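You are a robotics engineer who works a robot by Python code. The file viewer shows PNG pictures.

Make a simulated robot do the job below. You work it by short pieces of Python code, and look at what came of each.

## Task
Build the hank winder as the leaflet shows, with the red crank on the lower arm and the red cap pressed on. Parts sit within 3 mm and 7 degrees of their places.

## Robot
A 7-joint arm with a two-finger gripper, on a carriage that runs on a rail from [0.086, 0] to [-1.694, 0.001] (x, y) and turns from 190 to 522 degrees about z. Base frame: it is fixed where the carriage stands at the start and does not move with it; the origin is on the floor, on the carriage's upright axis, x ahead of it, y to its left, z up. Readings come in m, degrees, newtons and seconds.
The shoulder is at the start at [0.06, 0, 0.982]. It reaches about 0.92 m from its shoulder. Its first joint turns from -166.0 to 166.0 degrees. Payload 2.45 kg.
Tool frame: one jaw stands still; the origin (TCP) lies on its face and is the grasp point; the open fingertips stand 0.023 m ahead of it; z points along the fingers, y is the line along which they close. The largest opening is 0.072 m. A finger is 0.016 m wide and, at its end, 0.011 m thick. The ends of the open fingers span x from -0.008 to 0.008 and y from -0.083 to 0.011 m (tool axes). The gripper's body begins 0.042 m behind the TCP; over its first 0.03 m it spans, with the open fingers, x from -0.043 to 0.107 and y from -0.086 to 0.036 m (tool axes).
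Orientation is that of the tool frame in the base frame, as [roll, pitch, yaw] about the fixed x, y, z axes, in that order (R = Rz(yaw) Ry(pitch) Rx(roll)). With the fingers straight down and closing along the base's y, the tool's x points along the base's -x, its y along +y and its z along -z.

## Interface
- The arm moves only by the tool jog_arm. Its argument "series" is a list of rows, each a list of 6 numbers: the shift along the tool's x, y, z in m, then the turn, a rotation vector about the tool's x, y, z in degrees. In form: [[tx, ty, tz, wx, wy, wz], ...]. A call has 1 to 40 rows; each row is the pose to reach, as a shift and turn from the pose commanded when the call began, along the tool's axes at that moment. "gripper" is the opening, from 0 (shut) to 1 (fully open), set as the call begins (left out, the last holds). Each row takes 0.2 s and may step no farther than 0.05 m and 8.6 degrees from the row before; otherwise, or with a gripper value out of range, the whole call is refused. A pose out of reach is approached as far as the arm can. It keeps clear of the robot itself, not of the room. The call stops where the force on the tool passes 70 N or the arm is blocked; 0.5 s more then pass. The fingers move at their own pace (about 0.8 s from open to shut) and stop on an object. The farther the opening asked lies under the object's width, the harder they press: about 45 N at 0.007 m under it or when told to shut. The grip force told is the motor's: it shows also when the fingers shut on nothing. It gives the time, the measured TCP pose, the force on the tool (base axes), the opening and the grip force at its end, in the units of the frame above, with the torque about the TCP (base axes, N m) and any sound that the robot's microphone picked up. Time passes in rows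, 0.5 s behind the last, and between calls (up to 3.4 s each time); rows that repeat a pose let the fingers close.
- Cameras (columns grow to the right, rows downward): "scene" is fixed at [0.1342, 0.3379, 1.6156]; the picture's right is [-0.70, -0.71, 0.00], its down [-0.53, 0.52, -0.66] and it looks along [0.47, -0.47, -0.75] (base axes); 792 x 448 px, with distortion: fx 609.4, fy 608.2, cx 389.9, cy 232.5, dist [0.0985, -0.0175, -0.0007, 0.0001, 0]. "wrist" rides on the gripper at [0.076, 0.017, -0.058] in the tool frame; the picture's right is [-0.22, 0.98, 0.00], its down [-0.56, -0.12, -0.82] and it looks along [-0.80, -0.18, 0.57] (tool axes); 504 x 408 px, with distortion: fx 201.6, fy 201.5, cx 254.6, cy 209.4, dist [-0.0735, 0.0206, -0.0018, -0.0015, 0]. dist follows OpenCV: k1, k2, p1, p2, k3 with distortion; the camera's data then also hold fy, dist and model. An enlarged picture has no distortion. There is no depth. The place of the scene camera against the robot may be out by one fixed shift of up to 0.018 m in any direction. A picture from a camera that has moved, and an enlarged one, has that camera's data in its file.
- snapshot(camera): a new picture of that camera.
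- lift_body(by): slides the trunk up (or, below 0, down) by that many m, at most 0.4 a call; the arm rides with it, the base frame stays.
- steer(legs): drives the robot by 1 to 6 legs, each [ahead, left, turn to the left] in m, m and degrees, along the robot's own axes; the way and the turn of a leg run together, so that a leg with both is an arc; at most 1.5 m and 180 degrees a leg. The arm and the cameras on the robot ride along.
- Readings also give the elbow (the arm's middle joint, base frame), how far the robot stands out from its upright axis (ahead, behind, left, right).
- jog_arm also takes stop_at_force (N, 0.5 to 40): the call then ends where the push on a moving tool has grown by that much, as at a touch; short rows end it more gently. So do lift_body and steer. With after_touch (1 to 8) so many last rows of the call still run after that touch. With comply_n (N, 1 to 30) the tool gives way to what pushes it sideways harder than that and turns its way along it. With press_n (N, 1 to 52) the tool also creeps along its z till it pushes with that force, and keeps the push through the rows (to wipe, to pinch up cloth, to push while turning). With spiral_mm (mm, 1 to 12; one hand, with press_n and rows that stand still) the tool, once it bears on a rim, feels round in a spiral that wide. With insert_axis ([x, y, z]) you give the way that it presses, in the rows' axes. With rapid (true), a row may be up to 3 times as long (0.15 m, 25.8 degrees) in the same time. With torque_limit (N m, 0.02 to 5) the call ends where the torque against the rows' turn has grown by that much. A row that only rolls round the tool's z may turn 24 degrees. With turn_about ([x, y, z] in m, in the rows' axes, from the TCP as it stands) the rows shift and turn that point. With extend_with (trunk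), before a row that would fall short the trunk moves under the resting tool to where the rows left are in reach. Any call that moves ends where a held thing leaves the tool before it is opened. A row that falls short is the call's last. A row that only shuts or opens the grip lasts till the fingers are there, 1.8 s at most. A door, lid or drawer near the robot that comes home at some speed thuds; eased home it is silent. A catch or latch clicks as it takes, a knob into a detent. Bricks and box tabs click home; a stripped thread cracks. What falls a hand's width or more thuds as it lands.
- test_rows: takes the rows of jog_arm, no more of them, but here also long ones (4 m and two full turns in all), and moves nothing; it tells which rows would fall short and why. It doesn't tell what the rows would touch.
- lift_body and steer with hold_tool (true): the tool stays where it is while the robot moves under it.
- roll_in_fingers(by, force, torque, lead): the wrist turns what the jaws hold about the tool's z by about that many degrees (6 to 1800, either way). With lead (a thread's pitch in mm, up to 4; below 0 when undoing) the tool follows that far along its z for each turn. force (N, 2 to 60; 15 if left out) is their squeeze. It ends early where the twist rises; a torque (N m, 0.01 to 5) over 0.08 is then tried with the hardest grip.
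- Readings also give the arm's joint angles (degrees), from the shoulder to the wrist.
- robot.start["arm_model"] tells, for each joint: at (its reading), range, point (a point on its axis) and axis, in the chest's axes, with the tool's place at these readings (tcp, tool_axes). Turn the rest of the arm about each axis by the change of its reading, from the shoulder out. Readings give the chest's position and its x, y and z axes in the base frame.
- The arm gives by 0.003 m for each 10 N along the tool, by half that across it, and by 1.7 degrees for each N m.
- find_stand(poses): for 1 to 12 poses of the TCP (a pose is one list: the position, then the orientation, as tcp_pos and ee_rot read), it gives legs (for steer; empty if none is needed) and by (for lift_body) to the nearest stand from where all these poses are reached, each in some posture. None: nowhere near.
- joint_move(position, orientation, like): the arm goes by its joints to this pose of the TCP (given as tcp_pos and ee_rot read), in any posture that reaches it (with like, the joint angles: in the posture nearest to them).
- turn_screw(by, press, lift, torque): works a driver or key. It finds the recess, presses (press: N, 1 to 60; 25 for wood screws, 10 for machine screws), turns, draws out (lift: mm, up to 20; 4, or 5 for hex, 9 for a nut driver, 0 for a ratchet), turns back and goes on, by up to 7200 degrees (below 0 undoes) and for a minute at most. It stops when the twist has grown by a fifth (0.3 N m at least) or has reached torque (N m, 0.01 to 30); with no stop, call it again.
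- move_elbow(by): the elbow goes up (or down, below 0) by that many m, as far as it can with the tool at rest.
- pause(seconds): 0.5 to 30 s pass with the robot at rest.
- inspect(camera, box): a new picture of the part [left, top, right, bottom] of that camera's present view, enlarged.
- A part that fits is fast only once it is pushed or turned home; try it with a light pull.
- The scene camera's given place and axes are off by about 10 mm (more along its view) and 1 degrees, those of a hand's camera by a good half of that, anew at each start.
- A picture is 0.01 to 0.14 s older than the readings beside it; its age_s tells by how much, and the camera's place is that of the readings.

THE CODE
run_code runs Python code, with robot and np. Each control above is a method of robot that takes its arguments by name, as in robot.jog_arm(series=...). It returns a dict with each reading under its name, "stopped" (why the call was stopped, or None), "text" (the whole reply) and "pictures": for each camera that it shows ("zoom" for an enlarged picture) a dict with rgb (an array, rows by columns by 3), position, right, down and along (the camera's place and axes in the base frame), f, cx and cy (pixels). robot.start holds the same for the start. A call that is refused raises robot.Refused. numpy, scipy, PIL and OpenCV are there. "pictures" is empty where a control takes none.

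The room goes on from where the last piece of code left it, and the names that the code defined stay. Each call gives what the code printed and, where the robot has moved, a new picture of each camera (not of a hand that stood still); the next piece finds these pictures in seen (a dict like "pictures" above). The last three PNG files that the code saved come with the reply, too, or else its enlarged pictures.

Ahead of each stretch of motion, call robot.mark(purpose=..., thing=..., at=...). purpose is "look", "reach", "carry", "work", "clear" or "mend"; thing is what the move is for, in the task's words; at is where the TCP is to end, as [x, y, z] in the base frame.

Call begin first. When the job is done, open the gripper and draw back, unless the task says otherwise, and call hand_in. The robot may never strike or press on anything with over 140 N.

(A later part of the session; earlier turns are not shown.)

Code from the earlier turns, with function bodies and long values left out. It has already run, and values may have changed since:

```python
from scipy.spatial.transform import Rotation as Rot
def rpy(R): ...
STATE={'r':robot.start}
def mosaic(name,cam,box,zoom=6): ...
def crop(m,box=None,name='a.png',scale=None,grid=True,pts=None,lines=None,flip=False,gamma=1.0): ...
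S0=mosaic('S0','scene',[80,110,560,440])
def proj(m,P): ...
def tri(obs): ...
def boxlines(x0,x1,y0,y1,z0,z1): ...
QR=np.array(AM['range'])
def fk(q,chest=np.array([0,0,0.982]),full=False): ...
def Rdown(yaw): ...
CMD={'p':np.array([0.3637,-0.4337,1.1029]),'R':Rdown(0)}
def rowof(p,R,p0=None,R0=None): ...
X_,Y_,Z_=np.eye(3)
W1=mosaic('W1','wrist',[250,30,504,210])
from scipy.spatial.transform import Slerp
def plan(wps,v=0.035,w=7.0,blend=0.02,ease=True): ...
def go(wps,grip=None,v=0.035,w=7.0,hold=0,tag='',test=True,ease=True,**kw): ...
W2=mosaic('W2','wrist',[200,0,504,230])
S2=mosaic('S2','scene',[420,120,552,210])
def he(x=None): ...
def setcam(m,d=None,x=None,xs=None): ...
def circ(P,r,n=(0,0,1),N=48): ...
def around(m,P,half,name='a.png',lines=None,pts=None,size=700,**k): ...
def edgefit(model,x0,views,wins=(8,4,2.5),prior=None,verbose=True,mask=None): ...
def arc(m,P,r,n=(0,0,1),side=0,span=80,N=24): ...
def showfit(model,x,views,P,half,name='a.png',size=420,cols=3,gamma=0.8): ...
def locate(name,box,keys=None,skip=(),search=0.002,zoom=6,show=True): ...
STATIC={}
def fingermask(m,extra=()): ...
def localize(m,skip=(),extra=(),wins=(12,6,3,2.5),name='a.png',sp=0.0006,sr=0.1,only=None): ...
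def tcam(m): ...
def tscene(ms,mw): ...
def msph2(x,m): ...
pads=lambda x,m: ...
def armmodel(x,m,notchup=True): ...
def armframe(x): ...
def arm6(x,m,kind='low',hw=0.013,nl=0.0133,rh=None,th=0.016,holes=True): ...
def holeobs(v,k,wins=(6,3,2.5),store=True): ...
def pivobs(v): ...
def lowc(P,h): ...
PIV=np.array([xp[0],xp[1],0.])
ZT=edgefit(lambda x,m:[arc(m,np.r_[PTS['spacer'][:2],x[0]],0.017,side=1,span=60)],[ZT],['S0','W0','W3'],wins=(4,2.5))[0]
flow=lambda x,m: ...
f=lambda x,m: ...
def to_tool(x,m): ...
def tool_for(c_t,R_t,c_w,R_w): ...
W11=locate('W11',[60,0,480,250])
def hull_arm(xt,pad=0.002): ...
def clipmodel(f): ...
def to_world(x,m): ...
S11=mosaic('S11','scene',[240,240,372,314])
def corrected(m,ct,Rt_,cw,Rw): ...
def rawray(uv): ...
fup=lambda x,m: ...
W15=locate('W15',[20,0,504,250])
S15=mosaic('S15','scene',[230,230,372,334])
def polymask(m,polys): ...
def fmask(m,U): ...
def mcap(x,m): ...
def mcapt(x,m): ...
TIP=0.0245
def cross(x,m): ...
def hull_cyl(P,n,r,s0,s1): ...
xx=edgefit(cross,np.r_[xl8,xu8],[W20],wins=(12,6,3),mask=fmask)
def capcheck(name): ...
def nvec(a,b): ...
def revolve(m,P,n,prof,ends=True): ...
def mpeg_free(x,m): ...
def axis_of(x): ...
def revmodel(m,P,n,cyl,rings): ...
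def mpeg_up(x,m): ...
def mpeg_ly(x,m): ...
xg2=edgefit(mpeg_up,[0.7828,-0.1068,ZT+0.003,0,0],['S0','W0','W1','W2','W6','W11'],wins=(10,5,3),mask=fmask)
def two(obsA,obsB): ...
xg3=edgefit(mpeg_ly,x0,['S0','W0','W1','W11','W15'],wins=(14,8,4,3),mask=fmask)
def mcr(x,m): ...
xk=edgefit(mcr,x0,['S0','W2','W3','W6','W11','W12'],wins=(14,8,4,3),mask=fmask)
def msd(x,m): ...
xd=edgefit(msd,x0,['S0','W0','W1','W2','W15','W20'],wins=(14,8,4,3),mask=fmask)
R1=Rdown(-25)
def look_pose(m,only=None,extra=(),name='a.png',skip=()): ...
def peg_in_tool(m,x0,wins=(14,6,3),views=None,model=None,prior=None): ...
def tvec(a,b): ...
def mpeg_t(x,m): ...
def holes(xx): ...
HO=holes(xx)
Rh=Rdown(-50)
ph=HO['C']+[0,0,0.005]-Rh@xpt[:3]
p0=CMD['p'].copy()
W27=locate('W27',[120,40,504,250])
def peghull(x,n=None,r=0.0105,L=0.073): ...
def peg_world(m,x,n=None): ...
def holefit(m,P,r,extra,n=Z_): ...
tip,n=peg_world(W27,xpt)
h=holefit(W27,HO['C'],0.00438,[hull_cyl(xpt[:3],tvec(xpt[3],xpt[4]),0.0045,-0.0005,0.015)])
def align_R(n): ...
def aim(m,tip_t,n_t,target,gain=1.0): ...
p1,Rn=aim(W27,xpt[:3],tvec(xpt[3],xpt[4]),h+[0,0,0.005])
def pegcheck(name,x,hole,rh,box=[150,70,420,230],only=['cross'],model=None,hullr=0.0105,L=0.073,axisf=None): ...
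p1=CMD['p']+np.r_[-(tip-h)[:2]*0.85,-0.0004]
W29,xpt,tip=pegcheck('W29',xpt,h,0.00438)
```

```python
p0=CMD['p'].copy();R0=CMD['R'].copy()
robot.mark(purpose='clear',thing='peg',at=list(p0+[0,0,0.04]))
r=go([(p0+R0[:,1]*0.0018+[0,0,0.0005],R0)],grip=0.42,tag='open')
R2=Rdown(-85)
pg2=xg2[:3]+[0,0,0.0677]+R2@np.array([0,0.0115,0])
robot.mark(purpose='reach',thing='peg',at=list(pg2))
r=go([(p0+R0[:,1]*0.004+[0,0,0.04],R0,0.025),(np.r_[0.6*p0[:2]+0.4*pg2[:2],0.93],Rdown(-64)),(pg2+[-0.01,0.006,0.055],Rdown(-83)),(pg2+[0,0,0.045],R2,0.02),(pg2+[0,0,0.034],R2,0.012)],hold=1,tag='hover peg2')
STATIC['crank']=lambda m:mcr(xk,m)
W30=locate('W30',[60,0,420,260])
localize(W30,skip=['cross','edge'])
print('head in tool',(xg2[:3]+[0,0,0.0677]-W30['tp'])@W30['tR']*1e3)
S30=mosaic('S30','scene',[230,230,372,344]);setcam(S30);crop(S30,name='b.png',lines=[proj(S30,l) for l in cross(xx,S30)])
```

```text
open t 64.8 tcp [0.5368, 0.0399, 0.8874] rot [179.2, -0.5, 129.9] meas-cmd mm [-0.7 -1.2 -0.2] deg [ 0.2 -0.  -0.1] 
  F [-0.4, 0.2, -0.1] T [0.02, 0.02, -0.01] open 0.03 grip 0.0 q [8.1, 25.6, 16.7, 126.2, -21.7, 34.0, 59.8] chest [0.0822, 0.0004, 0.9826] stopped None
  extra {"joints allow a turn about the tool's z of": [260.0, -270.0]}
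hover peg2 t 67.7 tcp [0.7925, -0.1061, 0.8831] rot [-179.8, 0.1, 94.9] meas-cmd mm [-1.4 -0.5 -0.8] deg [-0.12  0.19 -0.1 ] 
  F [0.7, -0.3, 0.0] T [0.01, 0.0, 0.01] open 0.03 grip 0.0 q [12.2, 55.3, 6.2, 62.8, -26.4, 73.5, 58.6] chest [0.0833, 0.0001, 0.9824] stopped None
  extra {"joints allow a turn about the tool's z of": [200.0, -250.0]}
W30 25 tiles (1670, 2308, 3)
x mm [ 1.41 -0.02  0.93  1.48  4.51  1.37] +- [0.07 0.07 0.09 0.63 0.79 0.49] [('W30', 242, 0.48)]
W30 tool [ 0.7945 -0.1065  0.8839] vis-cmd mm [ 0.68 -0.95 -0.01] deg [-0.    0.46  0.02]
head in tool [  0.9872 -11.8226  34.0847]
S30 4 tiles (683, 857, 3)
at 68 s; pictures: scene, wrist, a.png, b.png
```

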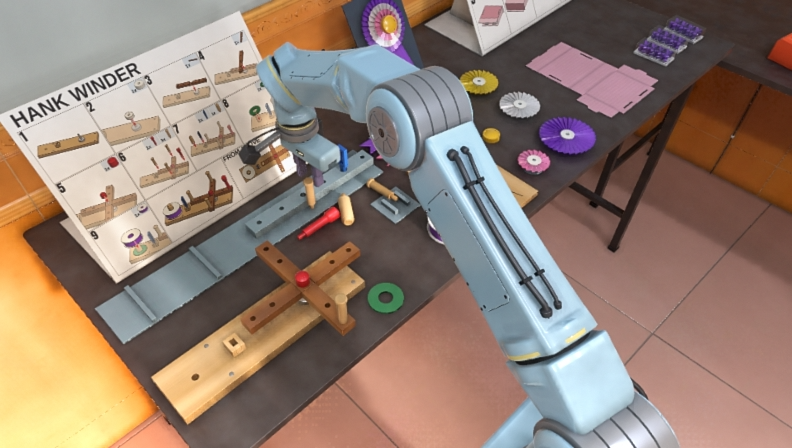

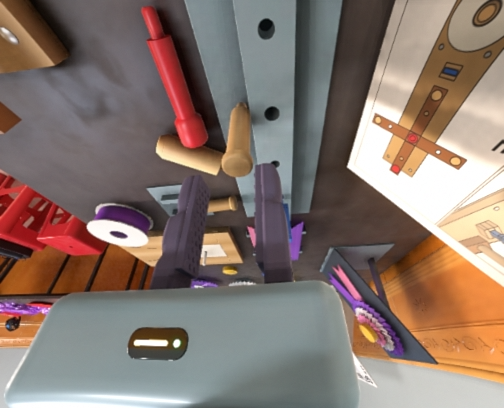

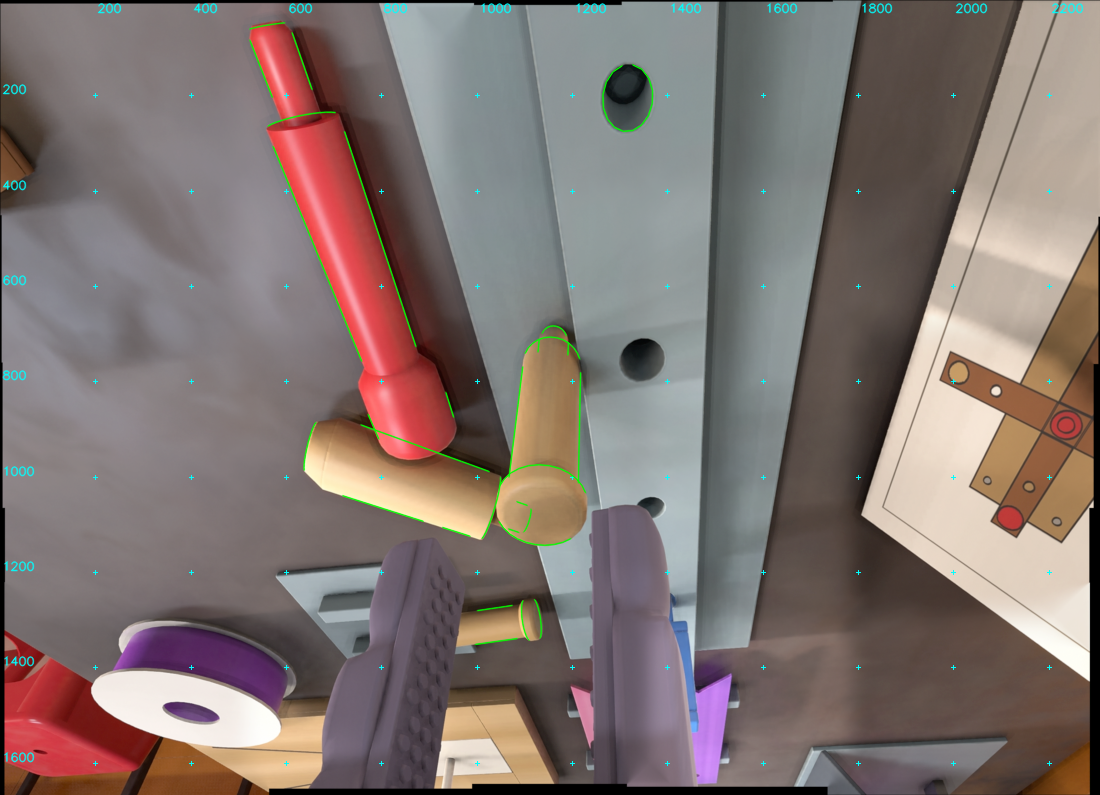

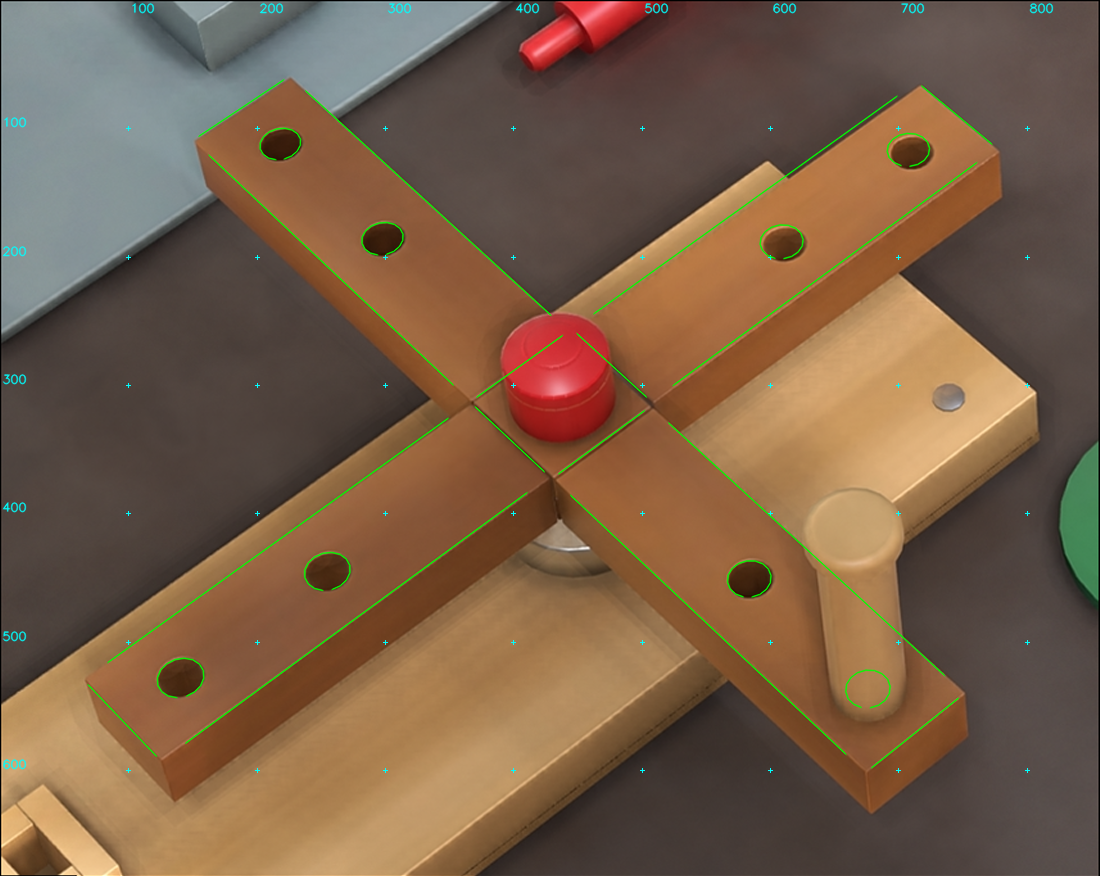

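```python
OFF=W30['tp']-CMD['p']
pg2=xg2[:3]+[0,0,0.0677]+R2@np.array([0,0.0118,0])
r=go([(pg2-OFF+[0,0,0.030],R2,0.008),(pg2-OFF,R2,0.012)],tag='down',hold=1)
W31=locate('W31',[180,80,300,260])
xpt=peg_in_tool(W31,[0,-0.0118,0.0677,0,0],prior=lambda x:x[3:]/0.003)
showfit(mpeg_t,xpt,[tcam(W31)],xpt[:3]-[0,0,0.04],0.06,size=500)
```

```text
down t 69.2 tcp [0.7936, -0.1043, 0.8505] rot [-179.7, 0.1, 94.9] meas-cmd mm [0.1 0.3 0.6] deg [-0.13  0.29 -0.1 ] 
  F [-0.3, -0.3, 0.8] T [-0.01, -0.01, 0.05] open 0.03 grip 0.0 q [12.0, 57.7, 6.1, 63.9, -25.2, 69.3, 60.3] chest [0.0834, 0.0001, 0.9824] stopped None
  extra {"joints allow a turn about the tool's z of": [190.0, -250.0]}
W31 6 tiles (1109, 754, 3)
x mm [ -0.57 -12.37  68.07   0.62  -3.53] +- [0.15 0.07 0.23 2.38 1.66] [('W31', 80, 0.51)]
at 69 s; pictures: scene, wrist, a.png
```

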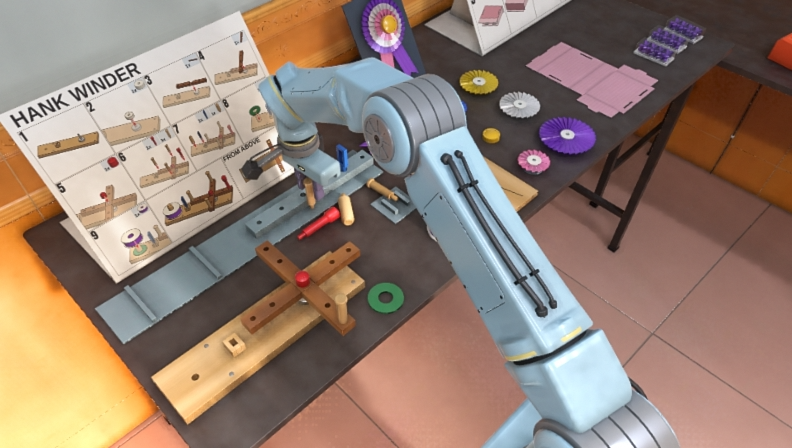

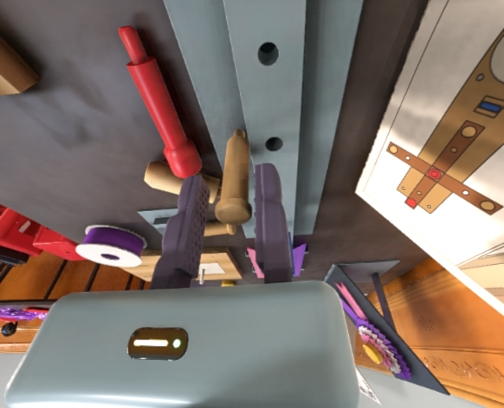

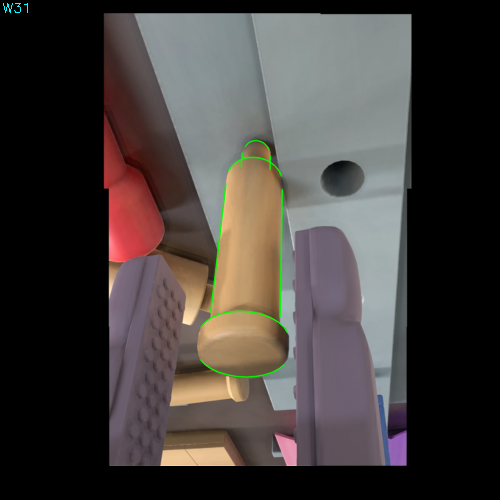

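```python
r=go([(CMD['p']+R2@np.array([-0.0004,-0.0022,0]),R2)],grip=0.33,tag='narrow',ease=False)
r=go([(CMD['p'],R2)],grip=0.0,hold=1,tag='grip',ease=False)
W32=locate('W32',[180,80,300,260])
xpt=peg_in_tool(W32,[0,-0.0098,0.068,0,0],wins=(20,10,5,3))
STATIC.pop('peg2')
def refit_cross(views,x0,zsig=0.0002,tsig=0.003):
    x0=np.array(x0);zi=[2,8];ti=[4,5,10,11]
    x=edgefit(cross,x0,views,wins=(8,4,3),mask=fmask,prior=lambda x:np.r_[(x[zi]-0.8342)/zsig*3,x[ti]/tsig*3],verbose=False)
    print('low',np.round((x[:3]-PIV)*1e3,2),np.round(np.degrees(x[3:6]),2),'up',np.round((x[6:9]-PIV)*1e3,2),np.round(np.degrees(x[9:12]),2));return x
xx=refit_cross([S30],xx,0.00003,0.0005);HO=holes(xx)
assert abs(r['opening']-0.017)<0.002 and abs(xpt[3])<0.05 and abs(xpt[4])<0.05
Rh=Rdown(-118)
ph=HO['B']+[0,0,0.004]-Rh@xpt[:3]
robot.mark(purpose='carry',thing='peg',at=list(ph-[0,0,0.018]))
p0=CMD['p'].copy()
r=go([(p0+[-0.002,0,0.035],R2,0.02),(p0+[-0.02,0.03,0.075],Rdown(-89)),(ph+[0.012,-0.016,0.018],Rdown(-116)),(ph+[0,0,0.009],Rh,0.015),(ph,Rh,0.008)],hold=1,tag='hover hole B')
W33=locate('W33',[60,40,400,250])
xpt=peg_in_tool(W33,xpt,wins=(14,6,3))
localize(W33,extra=[peghull(xpt)],skip=['edge','spindle','peg3','crank'])
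tip,n=peg_world(W33,xpt);h=holefit(W33,HO['B'],0.00457,[hull_cyl(xpt[:3],tvec(xpt[3],xpt[4]),0.0045,-0.0005,0.015)])
print('tip - hole',(tip-h)*1e3,'axis',n)
around(W33,h,0.02,'b.png',size=500,lines=[circ(h,0.00457)]+mpeg_up(np.r_[tip,n[0]/n[2],n[1]/n[2]],W33))
```

```text
narrow t 69.9 tcp [0.7921, -0.1056, 0.8489] rot [-179.8, 0.1, 94.9] meas-cmd mm [ 0.8 -0.4 -1. ] deg [-0.12  0.19 -0.1 ] 
  F [0.4, 0.1, -0.9] T [-0.02, 0.01, 0.0] open 0.0241 grip 0.0 q [12.1, 57.3, 6.1, 64.6, -25.1, 68.8, 60.5] chest [0.0834, 0.0001, 0.9823] stopped None
  extra {"joints allow a turn about the tool's z of": [200.0, -250.0]}
grip t 70.9 tcp [0.7917, -0.1056, 0.8489] rot [-179.7, 0.1, 95.0] meas-cmd mm [ 0.4 -0.4 -1. ] deg [-0.13  0.29 -0.  ] 
  F [-1.3, 0.3, -0.1] T [0.04, 0.07, -0.02] open 0.0173 grip 45.1 q [12.1, 57.3, 6.1, 64.6, -25.1, 69.0, 60.4] chest [0.0833, 0.0001, 0.9823] stopped None
  extra {'mean force': [-0.65, 0.01, 0.19], "joints allow a turn about the tool's z of": [200.0, -250.0]}
W32 6 tiles (1109, 754, 3)
x mm [ 0.12 -9.35 67.04  5.53  3.44] +- [0.15 0.09 0.24 3.43 2.66] [('W32', 50, 0.33)]
low [ -0.19   0.21 834.2 ] [89.81 -0.   -0.  ] up [ -0.19   0.6  834.2 ] [180.05  -0.     0.  ]
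hover hole B t 74.2 tcp [0.6354, 0.1235, 0.9063] rot [180.0, -0.1, 62.2] meas-cmd mm [ 1.  -2.1  1.1] deg [ 0.09 -0.05  0.2 ] 
  F [1.1, 0.2, 0.3] T [-0.02, 0.04, -0.02] open 0.0173 grip 44.2 q [-14.1, 33.8, 0.0, 103.1, -13.0, 50.2, 118.7] chest [0.0833, 0.0001, 0.9823] stopped None
  extra {"joints allow a turn about the tool's z of": [170.0, -330.0]}
W33 20 tiles (1349, 2175, 3)
x mm [ 0.03 -9.43 67.28  2.79  3.96] +- [0.17 0.1  0.3  3.74 2.72] [('W33', 50, 0.45)]
x mm [ 1.44  0.87  0.07  0.03  3.22 -1.49] +- [0.11 0.07 0.09 0.57 0.92 0.47] [('W33', 239, 0.35)]
W33 tool [0.6374 0.124  0.9061] vis-cmd mm [ 2.94 -1.61  0.85] deg [0.11 0.14 0.07]
x mm [-0.17  0.32] +- [0.06 0.06] [('W33', 29, 0.47)]
tip - hole [ 2.8264 -1.8477  4.6351] axis [ 0.0072 -0.0014  1.    ]
at 74 s; pictures: scene, wrist, a.png, b.png
```

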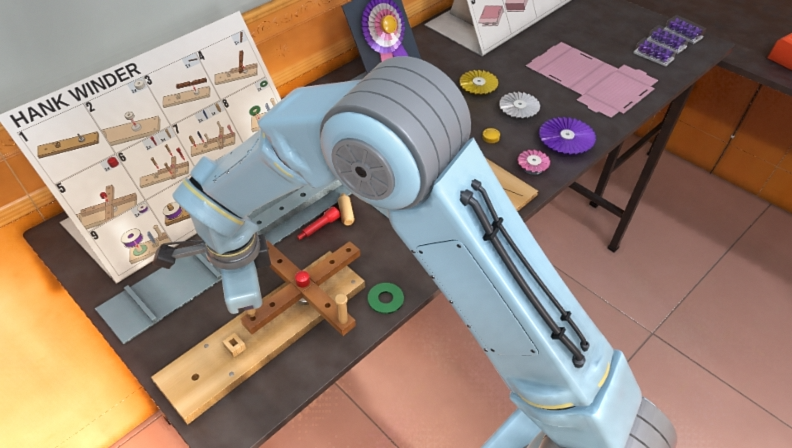

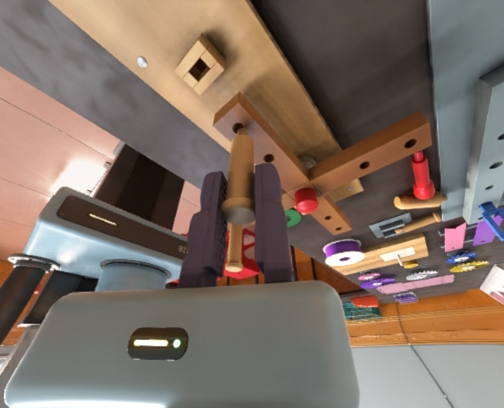

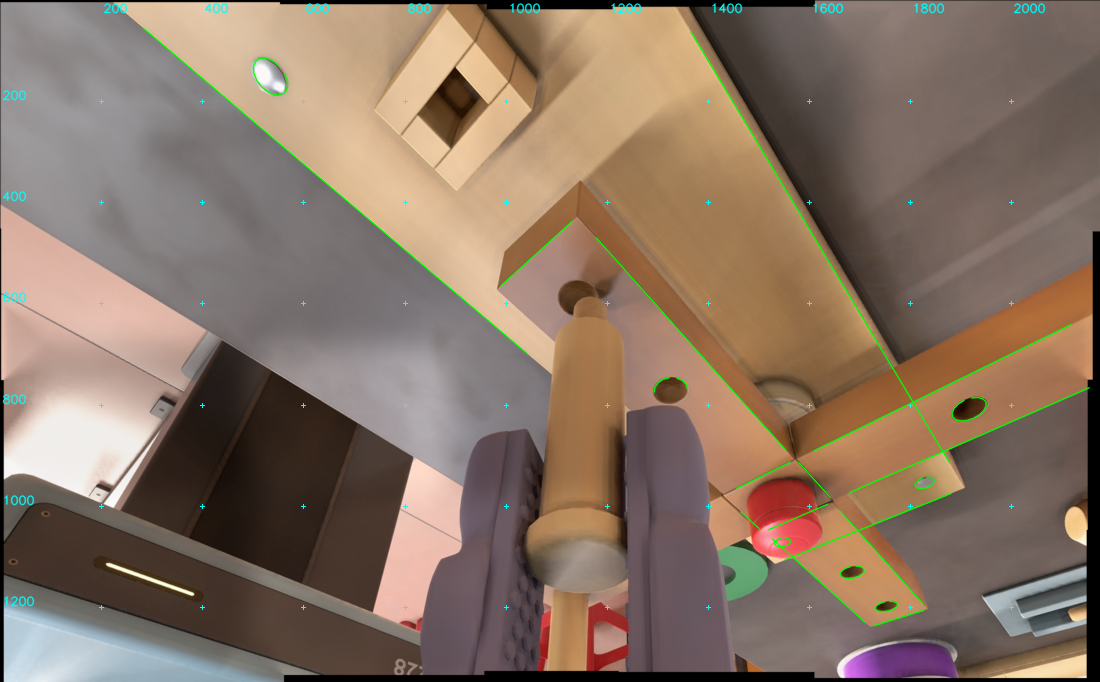

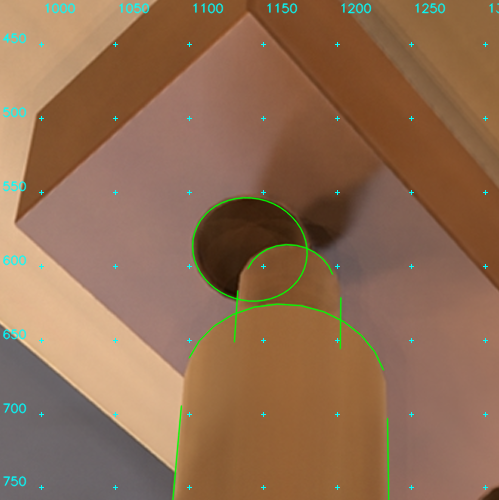

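```python
p1,Rn=aim(W33,xpt[:3],tvec(xpt[3],xpt[4]),h+[0.0005,-0.0005,0.004])
r=go([(p1,Rn,0.003),(p1-[0,0,0.0025],Rn,0.003)],tag='near',stop_at_force=3)
W34,xpt,tip=pegcheck('W34',xpt,h,0.00457,box=[100,40,400,230],only=['cross','base','screwD'])
h2=holefit(W34,h,0.00457,[hull_cyl(xpt[:3],tvec(xpt[3],xpt[4]),0.0042,0.0002,0.015)])
```

```text
near t 75.3 tcp [0.6311, 0.128, 0.9015] rot [179.6, 0.1, 62.1] meas-cmd mm [-0.5  0.9 -0.7] deg [-0.2   0.11  0.1 ] 
  F [0.0, -0.1, -0.5] T [0.01, -0.03, 0.0] open 0.0173 grip 44.9 q [-15.0, 33.9, -0.4, 104.0, -13.0, 48.8, 119.9] chest [0.0835, 0.0002, 0.9823] stopped None
  extra {"joints allow a turn about the tool's z of": [170.0, -330.0]}
W34 12 tiles (1215, 1925, 3)
x mm [ 0.1  -9.36 67.17  3.87  3.06] +- [0.21 0.11 0.37 4.25 3.28] [('W34', 49, 0.51)]
x mm [ 2.1   0.09  1.97 -0.28  1.4   0.78] +- [0.13 0.08 0.1  0.72 1.07 0.56] [('W34', 190, 0.44)]
W34 tool [0.6338 0.1269 0.9032] vis-cmd mm [ 2.13 -0.14  0.99] deg [-0.21  0.14  0.12]
tip - hole [-0.2166  0.6179  1.7279] axis [-0.0003  0.007   1.    ]
x mm [ 0.25 -0.25] +- [0.08 0.06] [('W34', 27, 0.25)]
at 75 s; pictures: scene, wrist, b.png
```

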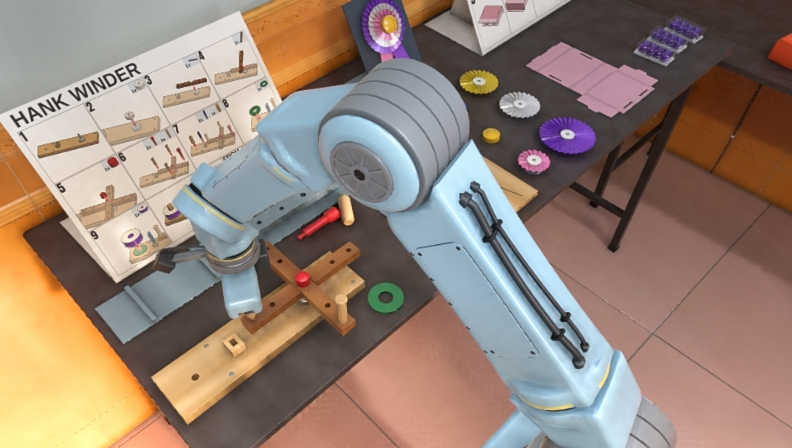

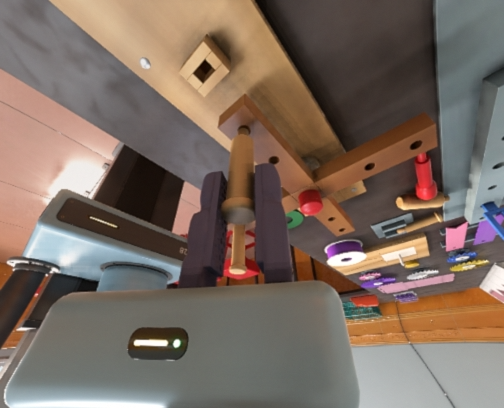

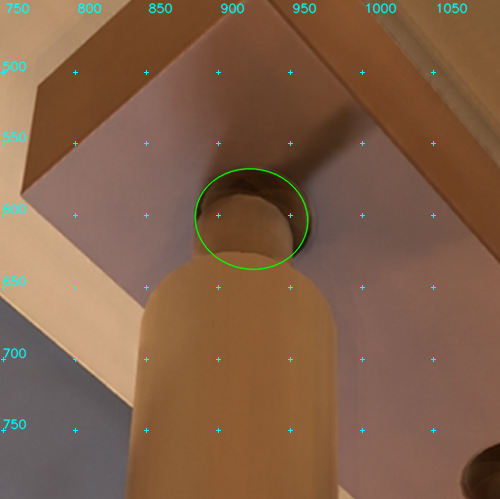

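```python
p1=CMD['p']+np.r_[-(tip-h2)[:2]*0.8,-0.0005]
r=go([(p1,Rn,0.001),(p1-[0,0,0.015],Rn,0.004)],tag='insert',stop_at_force=4)
W35,xpt,tip=pegcheck('W35',xpt,h2,0.00457,box=[100,40,400,230],only=['cross','base','screwD'])
# guide and socket geometry, for planning the next picks
def boxedges(c,R,hx,hy,z0,z1):
    P=lambda a,b,z:c+R@np.array([a*hx,b*hy,z]);return P
print(tri([(S0,proj(S0,[0.806,-0.206,0.825])+(np.array([193,92])-200)/400*2*0.04*S0['f']/((np.array([0.806,-0.206,0.825])-S0['cpos'])@S0['cR'][:,2])),(W1,proj(W1,[0.806,-0.206,0.825])+(np.array([1050-800,315])-200)/400*2*0.04*W1['f']/((np.array([0.806,-0.206,0.825])-W1['cpos'])@W1['cR'][:,2]))]))
```

```text
insert t 77.1 tcp [0.6313, 0.1266, 0.8853] rot [179.6, 0.1, 62.1] meas-cmd mm [-0.7  0.2 -1.4] deg [-0.2   0.11  0.1 ] 
  F [-1.1, 0.6, -0.1] T [0.0, -0.01, 0.01] open 0.0173 grip 45.0 q [-15.0, 35.3, -0.5, 104.7, -12.1, 46.2, 120.5] chest [0.0835, 0.0001, 0.9823] stopped None
  extra {"joints allow a turn about the tool's z of": [170.0, -330.0]}
W35 12 tiles (1215, 1925, 3)
x mm [ 0.33 -9.41 66.51 10.97 10.59] +- [0.17 0.15 0.26 4.09 5.1 ] [('W35', 34, 0.52)]
x mm [ 1.4   0.16  1.16  0.91  3.43 -1.96] +- [0.16 0.17 0.09 1.31 1.57 0.95] [('W35', 145, 1.15)]
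W35 tool [0.6336 0.1259 0.8866] vis-cmd mm [ 1.63 -0.51 -0.03] deg [-0.11  0.29 -0.04]
tip - hole [ -0.6972   0.1653 -14.103 ] axis [0.0125 0.0079 0.9999]
(array([ 0.806 , -0.2062,  0.8539]), [np.float64(0.35), np.float64(0.35)])
at 77 s; pictures: scene, wrist, b.png
```

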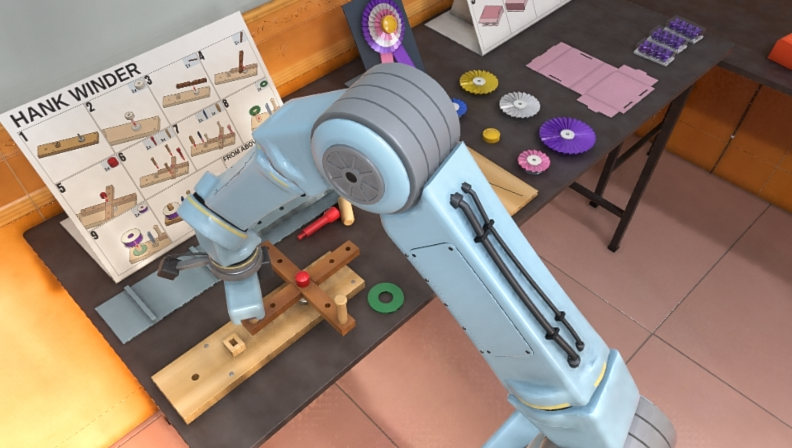

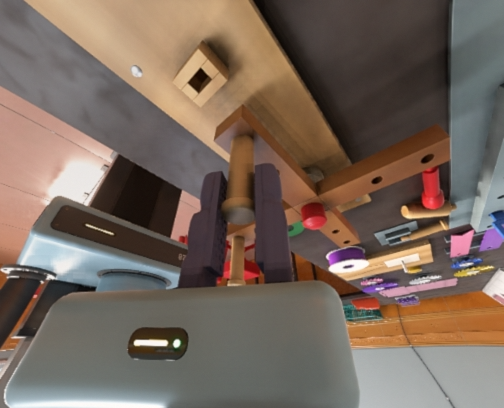

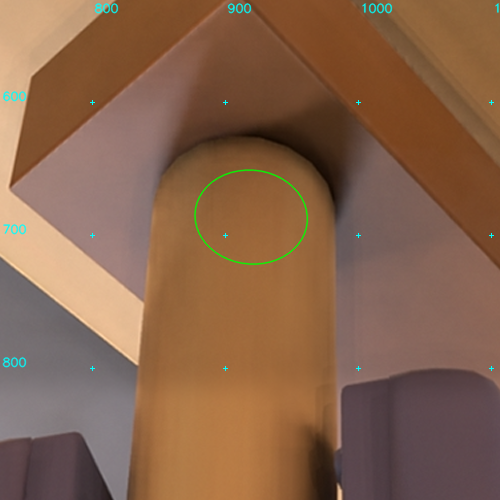

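```python
S35=mosaic('S35','scene',[150,190,290,330]);setcam(S35)
TS35=tscene(S35,W35);TS2=tscene(S2,W2);TS15=tscene(S15,W15);TS11=tscene(S11,W11)
hp,hR=he()
def obox(c,R,h):
    return [c+l@R.T for l in boxlines(-h[0],h[0],-h[1],h[1],-h[2],h[2])]
def handlines():
    Ls=obox(hp-hR[:,2]*0.013,hR,[0.014,0.014,0.013])
    Ls+=boxlines(-0.024,0.024,-0.086,0.030,-0.070,-0.042)
    Ls+=[circ([0,0,z],0.036) for z in(-0.072,-0.09)]
    return Ls
for m,nm in((TS35,'a.png'),(TS2,'b.png'),(TS15,'c.png')): crop(m,name=nm,lines=[proj(m,l) for l in handlines()])
```

```text
S35 4 tiles (837, 843, 3)
at 77 s; pictures: a.png, b.png, c.png
```

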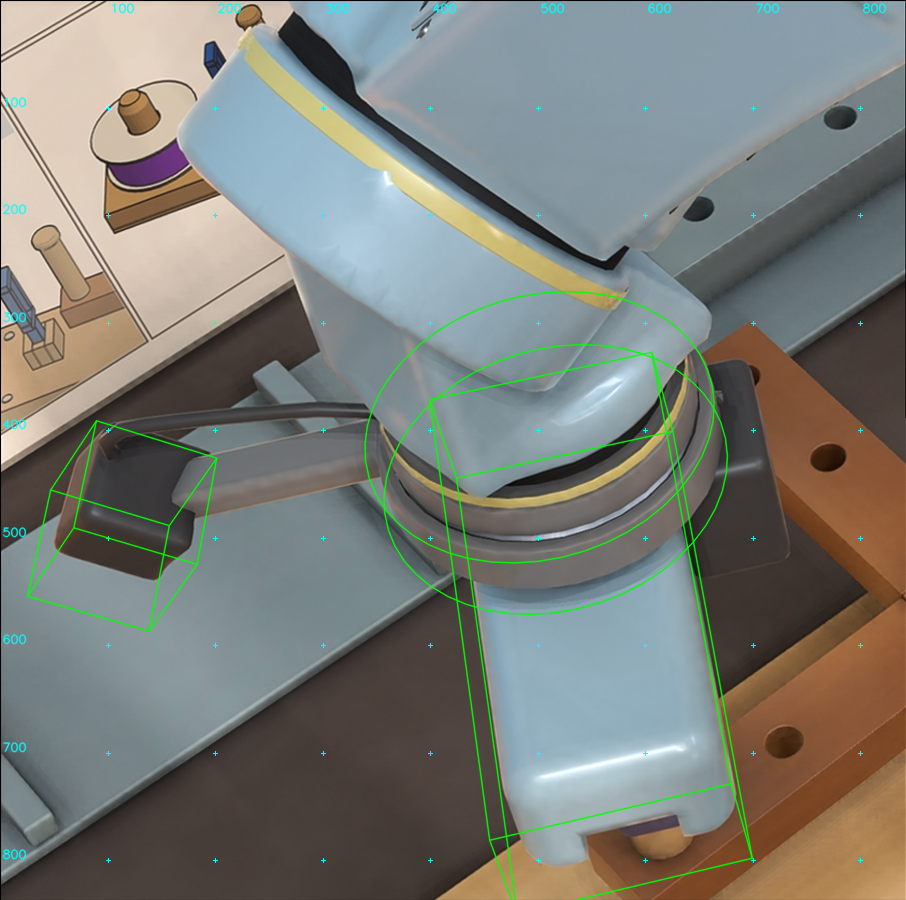

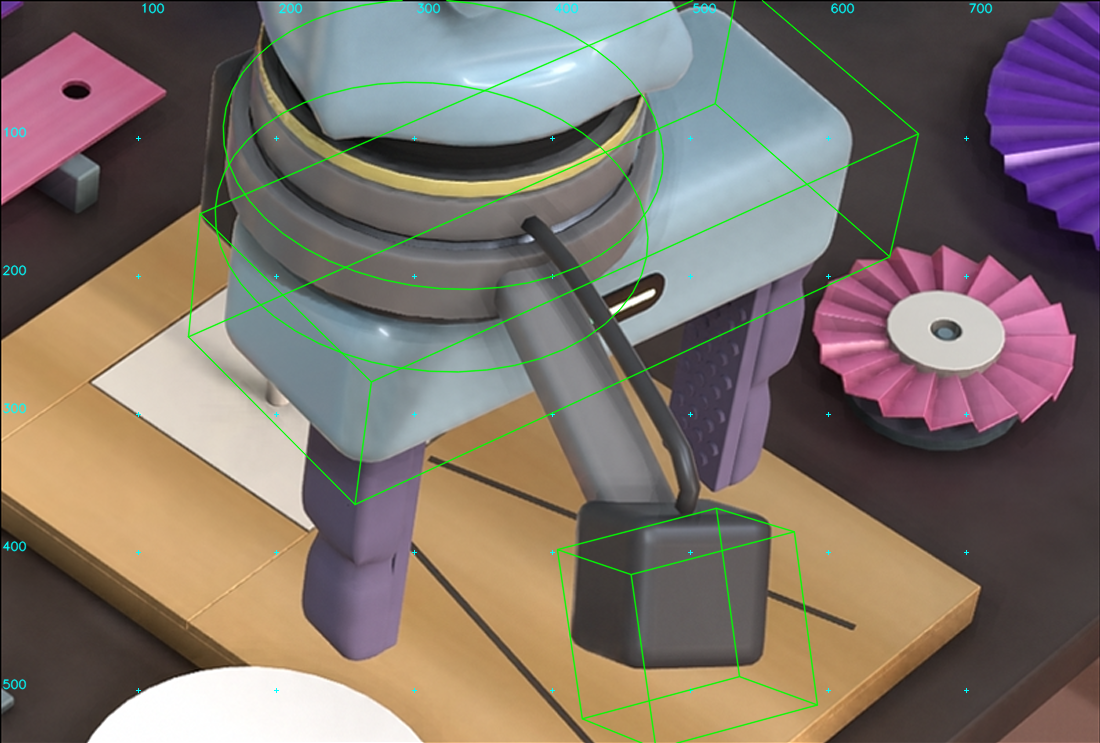

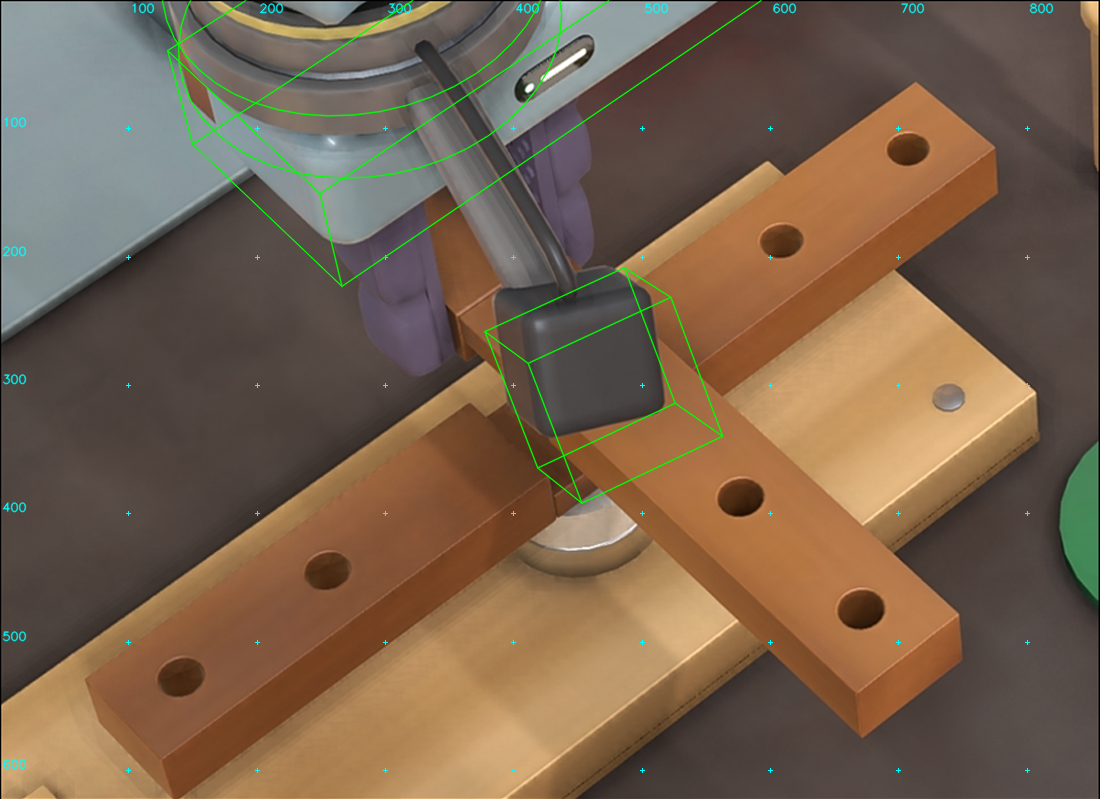

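```python
def lying_grasp(x,s,r,alpha,cam_head,clear=0.001,gap=0.0):
    """tool pose for a lying round part: tilted alpha toward its head; camera on the head side or not"""
    a=axis_of(x);ah=np.r_[a[:2],0];ah/=np.linalg.norm(ah);al=np.radians(alpha)
    z=-np.cos(al)*Z_-np.sin(al)*ah;xx_=(np.cos(al)*ah-np.sin(al)*Z_)*(1 if cam_head else -1);y=np.cross(z,xx_)
    R=np.array([xx_,y,z]).T;G=x[:3]+s*a
    zg=TIP-((G[2]-ZT-clear)-0.008*np.sin(al))/np.cos(al)
    p=G-R@np.array([0,-r-gap,zg])
    return p,R,(x[:3]-(p-gap*y))@R,a@R
def upright(tip_t,n_t,psi,target):
    """tool pose that holds the part upright with the fingers pointing along azimuth psi"""
    R=Rot.align_vectors([Z_,[np.cos(np.radians(psi)),np.sin(np.radians(psi)),0]],[n_t,Z_-n_t*n_t[2]],weights=[np.inf,1])[0].as_matrix()
    return target-R@tip_t,R
def ikpath(q,poses,chest=np.array([0.083,0,0.982]),verbose=True):
    q=np.array(q,float);p,R=fk(q,chest);out=[]
    for pt,Rt in poses:
        n=int(max(np.linalg.norm(pt-p)/0.01,Rot.from_matrix(R.T@Rt).magnitude()/0.03))+1;sl=Slerp([0,1],Rot.from_matrix([R,Rt]));qs=[]
        for k in range(1,n+1):
            pk=p+(pt-p)*k/n;Rk=sl(k/n).as_matrix()
            for it in range(3):
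                pp,RR=fk(q,chest);e=np.r_[pk-pp,0.2*Rot.from_matrix(Rk@RR.T).as_rotvec()];J=np.zeros((6,7))
                for j in range(7):
                    q2=q.copy();q2[j]+=0.01;p2,R2_=fk(q2,chest);J[:,j]=np.r_[p2-pp,0.2*Rot.from_matrix(R2_@RR.T).as_rotvec()]/np.radians(0.01)
                q=np.clip(q+np.degrees(J.T@np.linalg.solve(J@J.T+1e-5*np.eye(6),e)),QR[:,0],QR[:,1])
            qs.append(q.copy())
        p,R=pt,Rt;pp,RR,pts=fk(q,chest,True);qs=np.array(qs)
        if verbose: print(np.round(q),'err %.1f'%(np.linalg.norm(pp-pt)*1e3),'min|q6| %.0f'%np.abs(qs[:,5]).min(),'elbow',np.round(pts[3],2),'wrist',np.round(pts[5],2))
    return q
p3,R3,tip3,n3=lying_grasp(xg3,0.046,0.0075,20,True);print(p3,rpy(R3),tip3,n3)
pA,RA=upright(tip3,n3,90,HO['A']+[0,0,0.004]);print(pA,rpy(RA))
pk,Rk,tipk,nk=lying_grasp(xk,0.047,0.0075,35,False);print(pk,rpy(Rk),tipk,nk)
pD,RD=upright(tipk,nk,0,HO['D']+[0,0,0.004]);print(pD,rpy(RD))
seq=[(CMD['p']+[0,0,0.04],CMD['R']),(p3+[0,0,0.10],R3),(p3,R3),(p3+[0,0,0.09],R3),(pA+[0,-0.03,0.02],RA),(pA,RA),(pA+[0,-0.04,0.01],RA),(pk+[0,0,0.05],Rk),(pk,Rk),(pk+[0,0,0.10],Rk),(pD+[0,0,0.02],RD),(pD,RD)]
ikpath(STATE['r']['joint angles'],seq)
print(robot.test_rows(series=[rowof(p,R) for p,R in seq])['text'])
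```

```text
[ 0.7358 -0.2354  0.8053] [180.      20.       3.9923] [-0.0437 -0.0075  0.0326] [ 0.9493  0.     -0.3142]
[0.7294 0.0173 0.8899] [180.     -71.6858  90.    ]
[ 0.7457 -0.0985  0.8042] [180.     -35.      88.4702] [ 0.0368 -0.0075  0.0493] [-0.782   0.     -0.6233]
[ 0.61   -0.0544  0.8976] [180.     51.446 180.   ]
[-15.  32.  -1. 103. -14.  53. 118.] err 0.0 min|q6| 47 elbow [0.38 0.06 1.31] wrist [0.63 0.13 1.11]
[ 12.  62. -20.  47. -27. 109. 115.] err 0.0 min|q6| 54 elbow [ 0.51 -0.09  1.14] wrist [ 0.8  -0.23  1.08]
[ 13.  69. -18.  50. -21.  96. 122.] err 0.0 min|q6| 96 elbow [ 0.52 -0.1   1.09] wrist [ 0.8  -0.23  0.98]
[ 12.  63. -19.  48. -27. 108. 116.] err 0.0 min|q6| 97 elbow [ 0.51 -0.09  1.13] wrist [ 0.8  -0.23  1.07]
[40. 64. 41. 79. 12. 82. 35.] err 0.0 min|q6| 72 elbow [ 0.45 -0.22  1.13] wrist [ 0.73 -0.19  0.97]
[37. 66. 41. 81. 15. 77. 35.] err 0.0 min|q6| 77 elbow [ 0.46 -0.21  1.12] wrist [ 0.73 -0.16  0.95]
[40. 65. 41. 78. 10. 83. 34.] err 0.0 min|q6| 78 elbow [ 0.45 -0.23  1.12] wrist [ 0.73 -0.2   0.96]
[31. 58. 23. 73. -4. 72. 46.] err 0.0 min|q6| 72 elbow [ 0.46 -0.17  1.17] wrist [ 0.74 -0.2   1.  ]
[31. 63. 23. 73. -3. 68. 46.] err 0.0 min|q6| 68 elbow [ 0.47 -0.18  1.14] wrist [ 0.74 -0.2   0.95]
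[31. 54. 24. 72. -6. 78. 47.] err 0.0 min|q6| 69 elbow [ 0.45 -0.17  1.19] wrist [ 0.74 -0.2   1.05]
[  1.  25. -10. 140.  -6. -44.  22.] err 0.0 min|q6| 0 elbow [ 0.35 -0.01  1.33] wrist [ 0.47 -0.05  1.03]
[  1.  29. -10. 140.  -4. -48.  22.] err 0.0 min|q6| 45 elbow [ 0.37 -0.01  1.32] wrist [ 0.47 -0.05  1.01]
every row is in reach
at 77 s; pictures: scene, wrist
```

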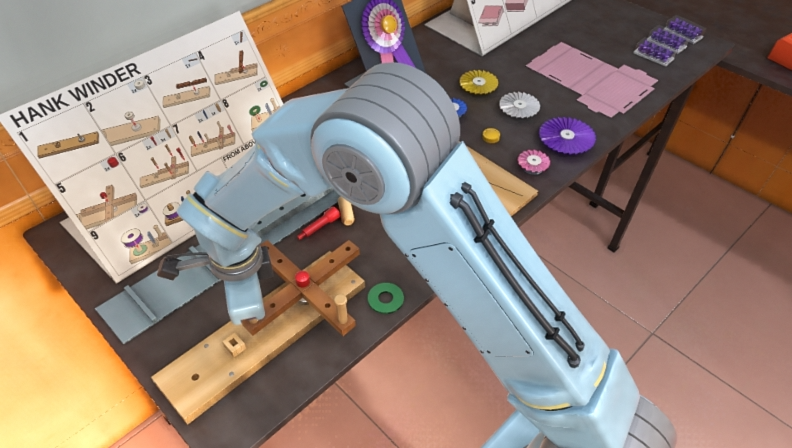

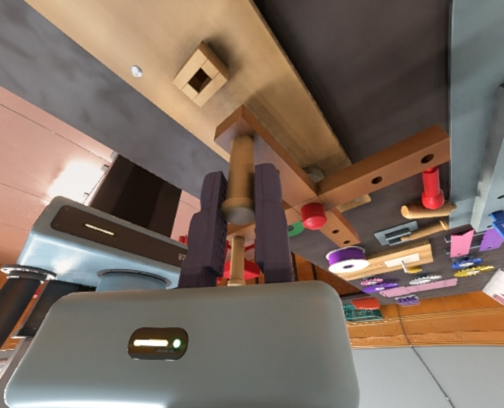

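```python
def boxpts(x0,x1,y0,y1,z0,z1,d=0.004):
    g=[np.linspace(a,b,max(2,int((b-a)/d)+2)) for a,b in((x0,x1),(y0,y1),(z0,z1))]
    P=np.stack(np.meshgrid(*g),-1).reshape(-1,3);return P[np.any((P==P.min(0))|(P==P.max(0)),1)]
def cylpts(r,z0,z1): return np.vstack([circ([0,0,z],r,N=36) for z in np.arange(z0,z1+1e-6,0.006)])
def hand(o):
    return dict(fix=np.vstack([boxpts(-.008,.008,0,.011,0.005,TIP,.003),boxpts(-.009,.009,0,.016,-.045,.005)]),mov=np.vstack([boxpts(-.008,.008,-o-.011,-o,0.005,TIP,.003),boxpts(-.009,.009,-o-.016,-o,-.045,.005)]),
     body=np.vstack([boxpts(-.025,.025,-.086,.030,-.076,-.042),boxpts(-.043,-.024,-.024,.024,-.088,-.045)]),
     cam=np.vstack([boxpts(.068,.107,.001,.036,-.09,-.047),boxpts(.03,.07,-.005,.026,-.1,-.062)]),
     wrist=np.vstack([cylpts(0.038,-0.125,-0.075),cylpts(0.058,-0.235,-0.125)]))
def sdbox(c,R,h): return lambda P:(lambda q:np.linalg.norm(np.maximum(q,0),axis=1)+np.minimum(q.max(1),0))(np.abs((P-c)@R)-h)
def aabb(x0,x1,y0,y1,z0,z1): return sdbox(np.array([x0+x1,y0+y1,z0+z1])/2,np.eye(3),np.array([x1-x0,y1-y0,z1-z0])/2)
def sdcyl(P0,n,r,s0,s1):
    def f(P):
        s=(P-P0)@n;rr=np.linalg.norm(P-P0-s[:,None]*n,axis=1);q=np.stack([rr-r,np.abs(s-(s0+s1)/2)-(s1-s0)/2],1);return np.linalg.norm(np.maximum(q,0),axis=1)+np.minimum(q.max(1),0)
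    return f
ln=np.array([-0.866,0,0.5])
OBST=dict(table=aabb(0.491,1.1,-1.2,0.31,0.74,ZT),base=aabb(0.581,0.671,-0.056,0.284,ZT,0.7963),low=aabb(0.613,0.639,-0.076,0.144,0.818,0.8342),up=aabb(0.516,0.736,0.021,0.048,0.818,0.8342),
 cap=sdcyl(PIV,Z_,0.011,0.834,0.854),socket=aabb(0.612,0.640,0.157,0.182,0.796,0.815),plate=aabb(0.76,0.85,-0.27,0.283,ZT,0.7826),rack=aabb(0.792,0.82,-0.272,0.015,ZT,0.80),
 guide=aabb(0.794,0.818,-0.211,-0.201,0.80,0.855),spool=sdcyl(np.array([0.5725,-0.2565,0]),Z_,0.034,ZT,0.809),cradle=aabb(0.644,0.714,-0.258,-0.188,ZT,0.7826),rails=aabb(0.655,0.703,-0.245,-0.20,ZT,0.792),
 board=aabb(0.53,0.76,-0.44,-0.285,ZT,0.793),ribbon=aabb(0.76,0.85,-0.44,-0.28,ZT,0.794),
 leaflet=lambda P:np.where((P[:,1]>-0.20)&(P[:,1]<0.25)&(P[:,2]<1.06),(P-[0.877,0,ZT])@ln,0.2),
 pegC=sdcyl(HO['C'],Z_,0.0095,0,0.058),pegB=sdcyl(HO['B'],Z_,0.0095,0,0.058),
 crank=sdcyl(xk[:3],axis_of(xk),0.0075,0,0.068),crankhead=sdcyl(xk[:3],axis_of(xk),0.0115,0.068,0.091),spindle=sdcyl(xd[:3],axis_of(xd),0.0115,0,0.072),peg3=sdcyl(xg3[:3],axis_of(xg3),0.0075,0,0.066),peg3head=sdcyl(xg3[:3],axis_of(xg3),0.0095,0.066,0.072))
def clearance(rows,o,held=None,thr=0.012,skip=()):
    H=hand(o)
    if held is not None: H['held']=held
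    best={}
    for i,(p,R) in enumerate(rows):
        for hn,Pt in H.items():
            P=p+Pt@R.T
            for on,f in OBST.items():
                if on in skip: continue
                d=f(P).min()
                if d<thr and d<best.get((hn,on),(9,))[0]: best[(hn,on)]=(d,i)
    print('clear<%d mm:'%(thr*1e3),[(k[0],k[1],round(float(v[0])*1e3,1),v[1]) for k,v in sorted(best.items(),key=lambda t:t[1][0])])
def dense(wps,v=0.012,w=3.0): return plan([a[:2] for a in wps],v,w,ease=False)
p3,R3,tip3,n3=lying_grasp(xg3,0.046,0.0075,20,True,gap=0.002)
clearance([(p3,R3)],0.026,thr=0.025)
p0=CMD['p'].copy();R0=CMD['R'].copy()
h3=p3+[0,0,0.028]
wps=[(p0+R0[:,1]*0.004+[0,0,0.042],R0,0.025),(np.array([0.69,-0.03,0.935]),Rdown(-138)),(h3+[0,-0.002,0.05],R3,0.04),(h3,R3,0.02)]
clearance(dense(wps),0.03,skip=['pegB'],thr=0.02)
```

```text
clear<25 mm: [('fix', 'table', 1.0, 0), ('mov', 'table', 1.0, 0), ('fix', 'peg3', 2.0, 0), ('mov', 'cradle', 4.2, 0), ('fix', 'cradle', 6.5, 0), ('fix', 'peg3head', 8.4, 0), ('mov', 'peg3', 9.0, 0), ('mov', 'peg3head', 12.1, 0), ('wrist', 'guide', 12.1, 0), ('body', 'guide', 14.3, 0), ('mov', 'rails', 14.5, 0), ('cam', 'guide', 15.6, 0), ('fix', 'rails', 17.0, 0), ('fix', 'plate', 21.7, 0), ('cam', 'rack', 23.2, 0), ('mov', 'plate', 24.1, 0), ('cam', 'ribbon', 24.5, 0)]
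clear<20 mm: [('fix', 'peg3', 14.2, 39), ('fix', 'peg3head', 19.5, 39)]
at 77 s; pictures: none, as the robot has not moved
```

```python
robot.mark(purpose='clear',thing='peg',at=list(p0+[0,0,0.042]))
r=go([(p0+R0[:,1]*0.0018+[0,0,0.0008],R0)],grip=0.38,tag='open')
robot.mark(purpose='reach',thing='peg',at=list(p3))
r=go(wps,hold=1,tag='hover peg3')
W36=locate('W36',[130,60,440,270])
localize(W36,only=['rack0','rack2','peg3','spindle','crank'],name=None)
x=edgefit(mpeg_ly,xg3,['S0','W1',W36],wins=(6,3),mask=fmask);print(np.degrees(x[3:]))
crop(W36,name='a.png',lines=[proj(W36,l) for l in mpeg_ly(xg3,W36)+msd(xd,W36)])
print('grip point in tool',(xg3[:3]+0.046*axis_of(xg3)-W36['tp'])@W36['tR']*1e3,axis_of(xg3)@W36['tR'])
```

```text
open t 77.8 tcp [0.6335, 0.1264, 0.8872] rot [179.6, 0.1, 62.1] meas-cmd mm [-0.1  0.9 -0.3] deg [-0.2   0.11  0.1 ] 
  F [-0.5, -0.2, 0.0] T [-0.01, -0.02, 0.0] open 0.0272 grip 0.0 q [-14.8, 35.4, -0.5, 104.3, -12.2, 46.6, 120.2] chest [0.0833, 0.0001, 0.9823] stopped None
  extra {"joints allow a turn about the tool's z of": [170.0, -330.0]}
hover peg3 t 81.7 tcp [0.7343, -0.2373, 0.8338] rot [179.9, 20.2, 4.0] meas-cmd mm [-1.6  0.1  0.5] deg [-0.11  0.19  0.04] 
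  F [0.3, 0.0, 0.1] T [-0.03, -0.01, -0.01] open 0.0272 grip 0.0 q [12.3, 67.2, -19.4, 50.0, -21.6, 99.2, 119.9] chest [0.0833, 0.0001, 0.9825] stopped None
  extra {"joints allow a turn about the tool's z of": [120.0, -310.0]}
W36 16 tiles (1357, 1983, 3)
x mm [ 0.69 -0.33 -0.56 -0.21 -0.24  0.64] +- [0.36 0.14 0.27 2.59 2.5  1.85] [('W36', 42, 0.3)]
W36 tool [ 0.7351 -0.2382  0.8331] vis-cmd mm [-0.83 -0.83 -0.21] deg [-0.13  0.13  0.09]
x mm [ 683.13 -231.54  789.76   69.73  -32.44] +- [0.09 0.08 0.15 1.99 2.85] [('S0', 74, 0.24), ('W1', 75, 0.22), ('W36', 41, 0.28)]
[ 3.995  -1.8585]
grip point in tool [ 10.4478 -10.3734  43.9418] [ 0.9486  0.0015 -0.3165]
at 82 s; pictures: scene, wrist, a.png
```

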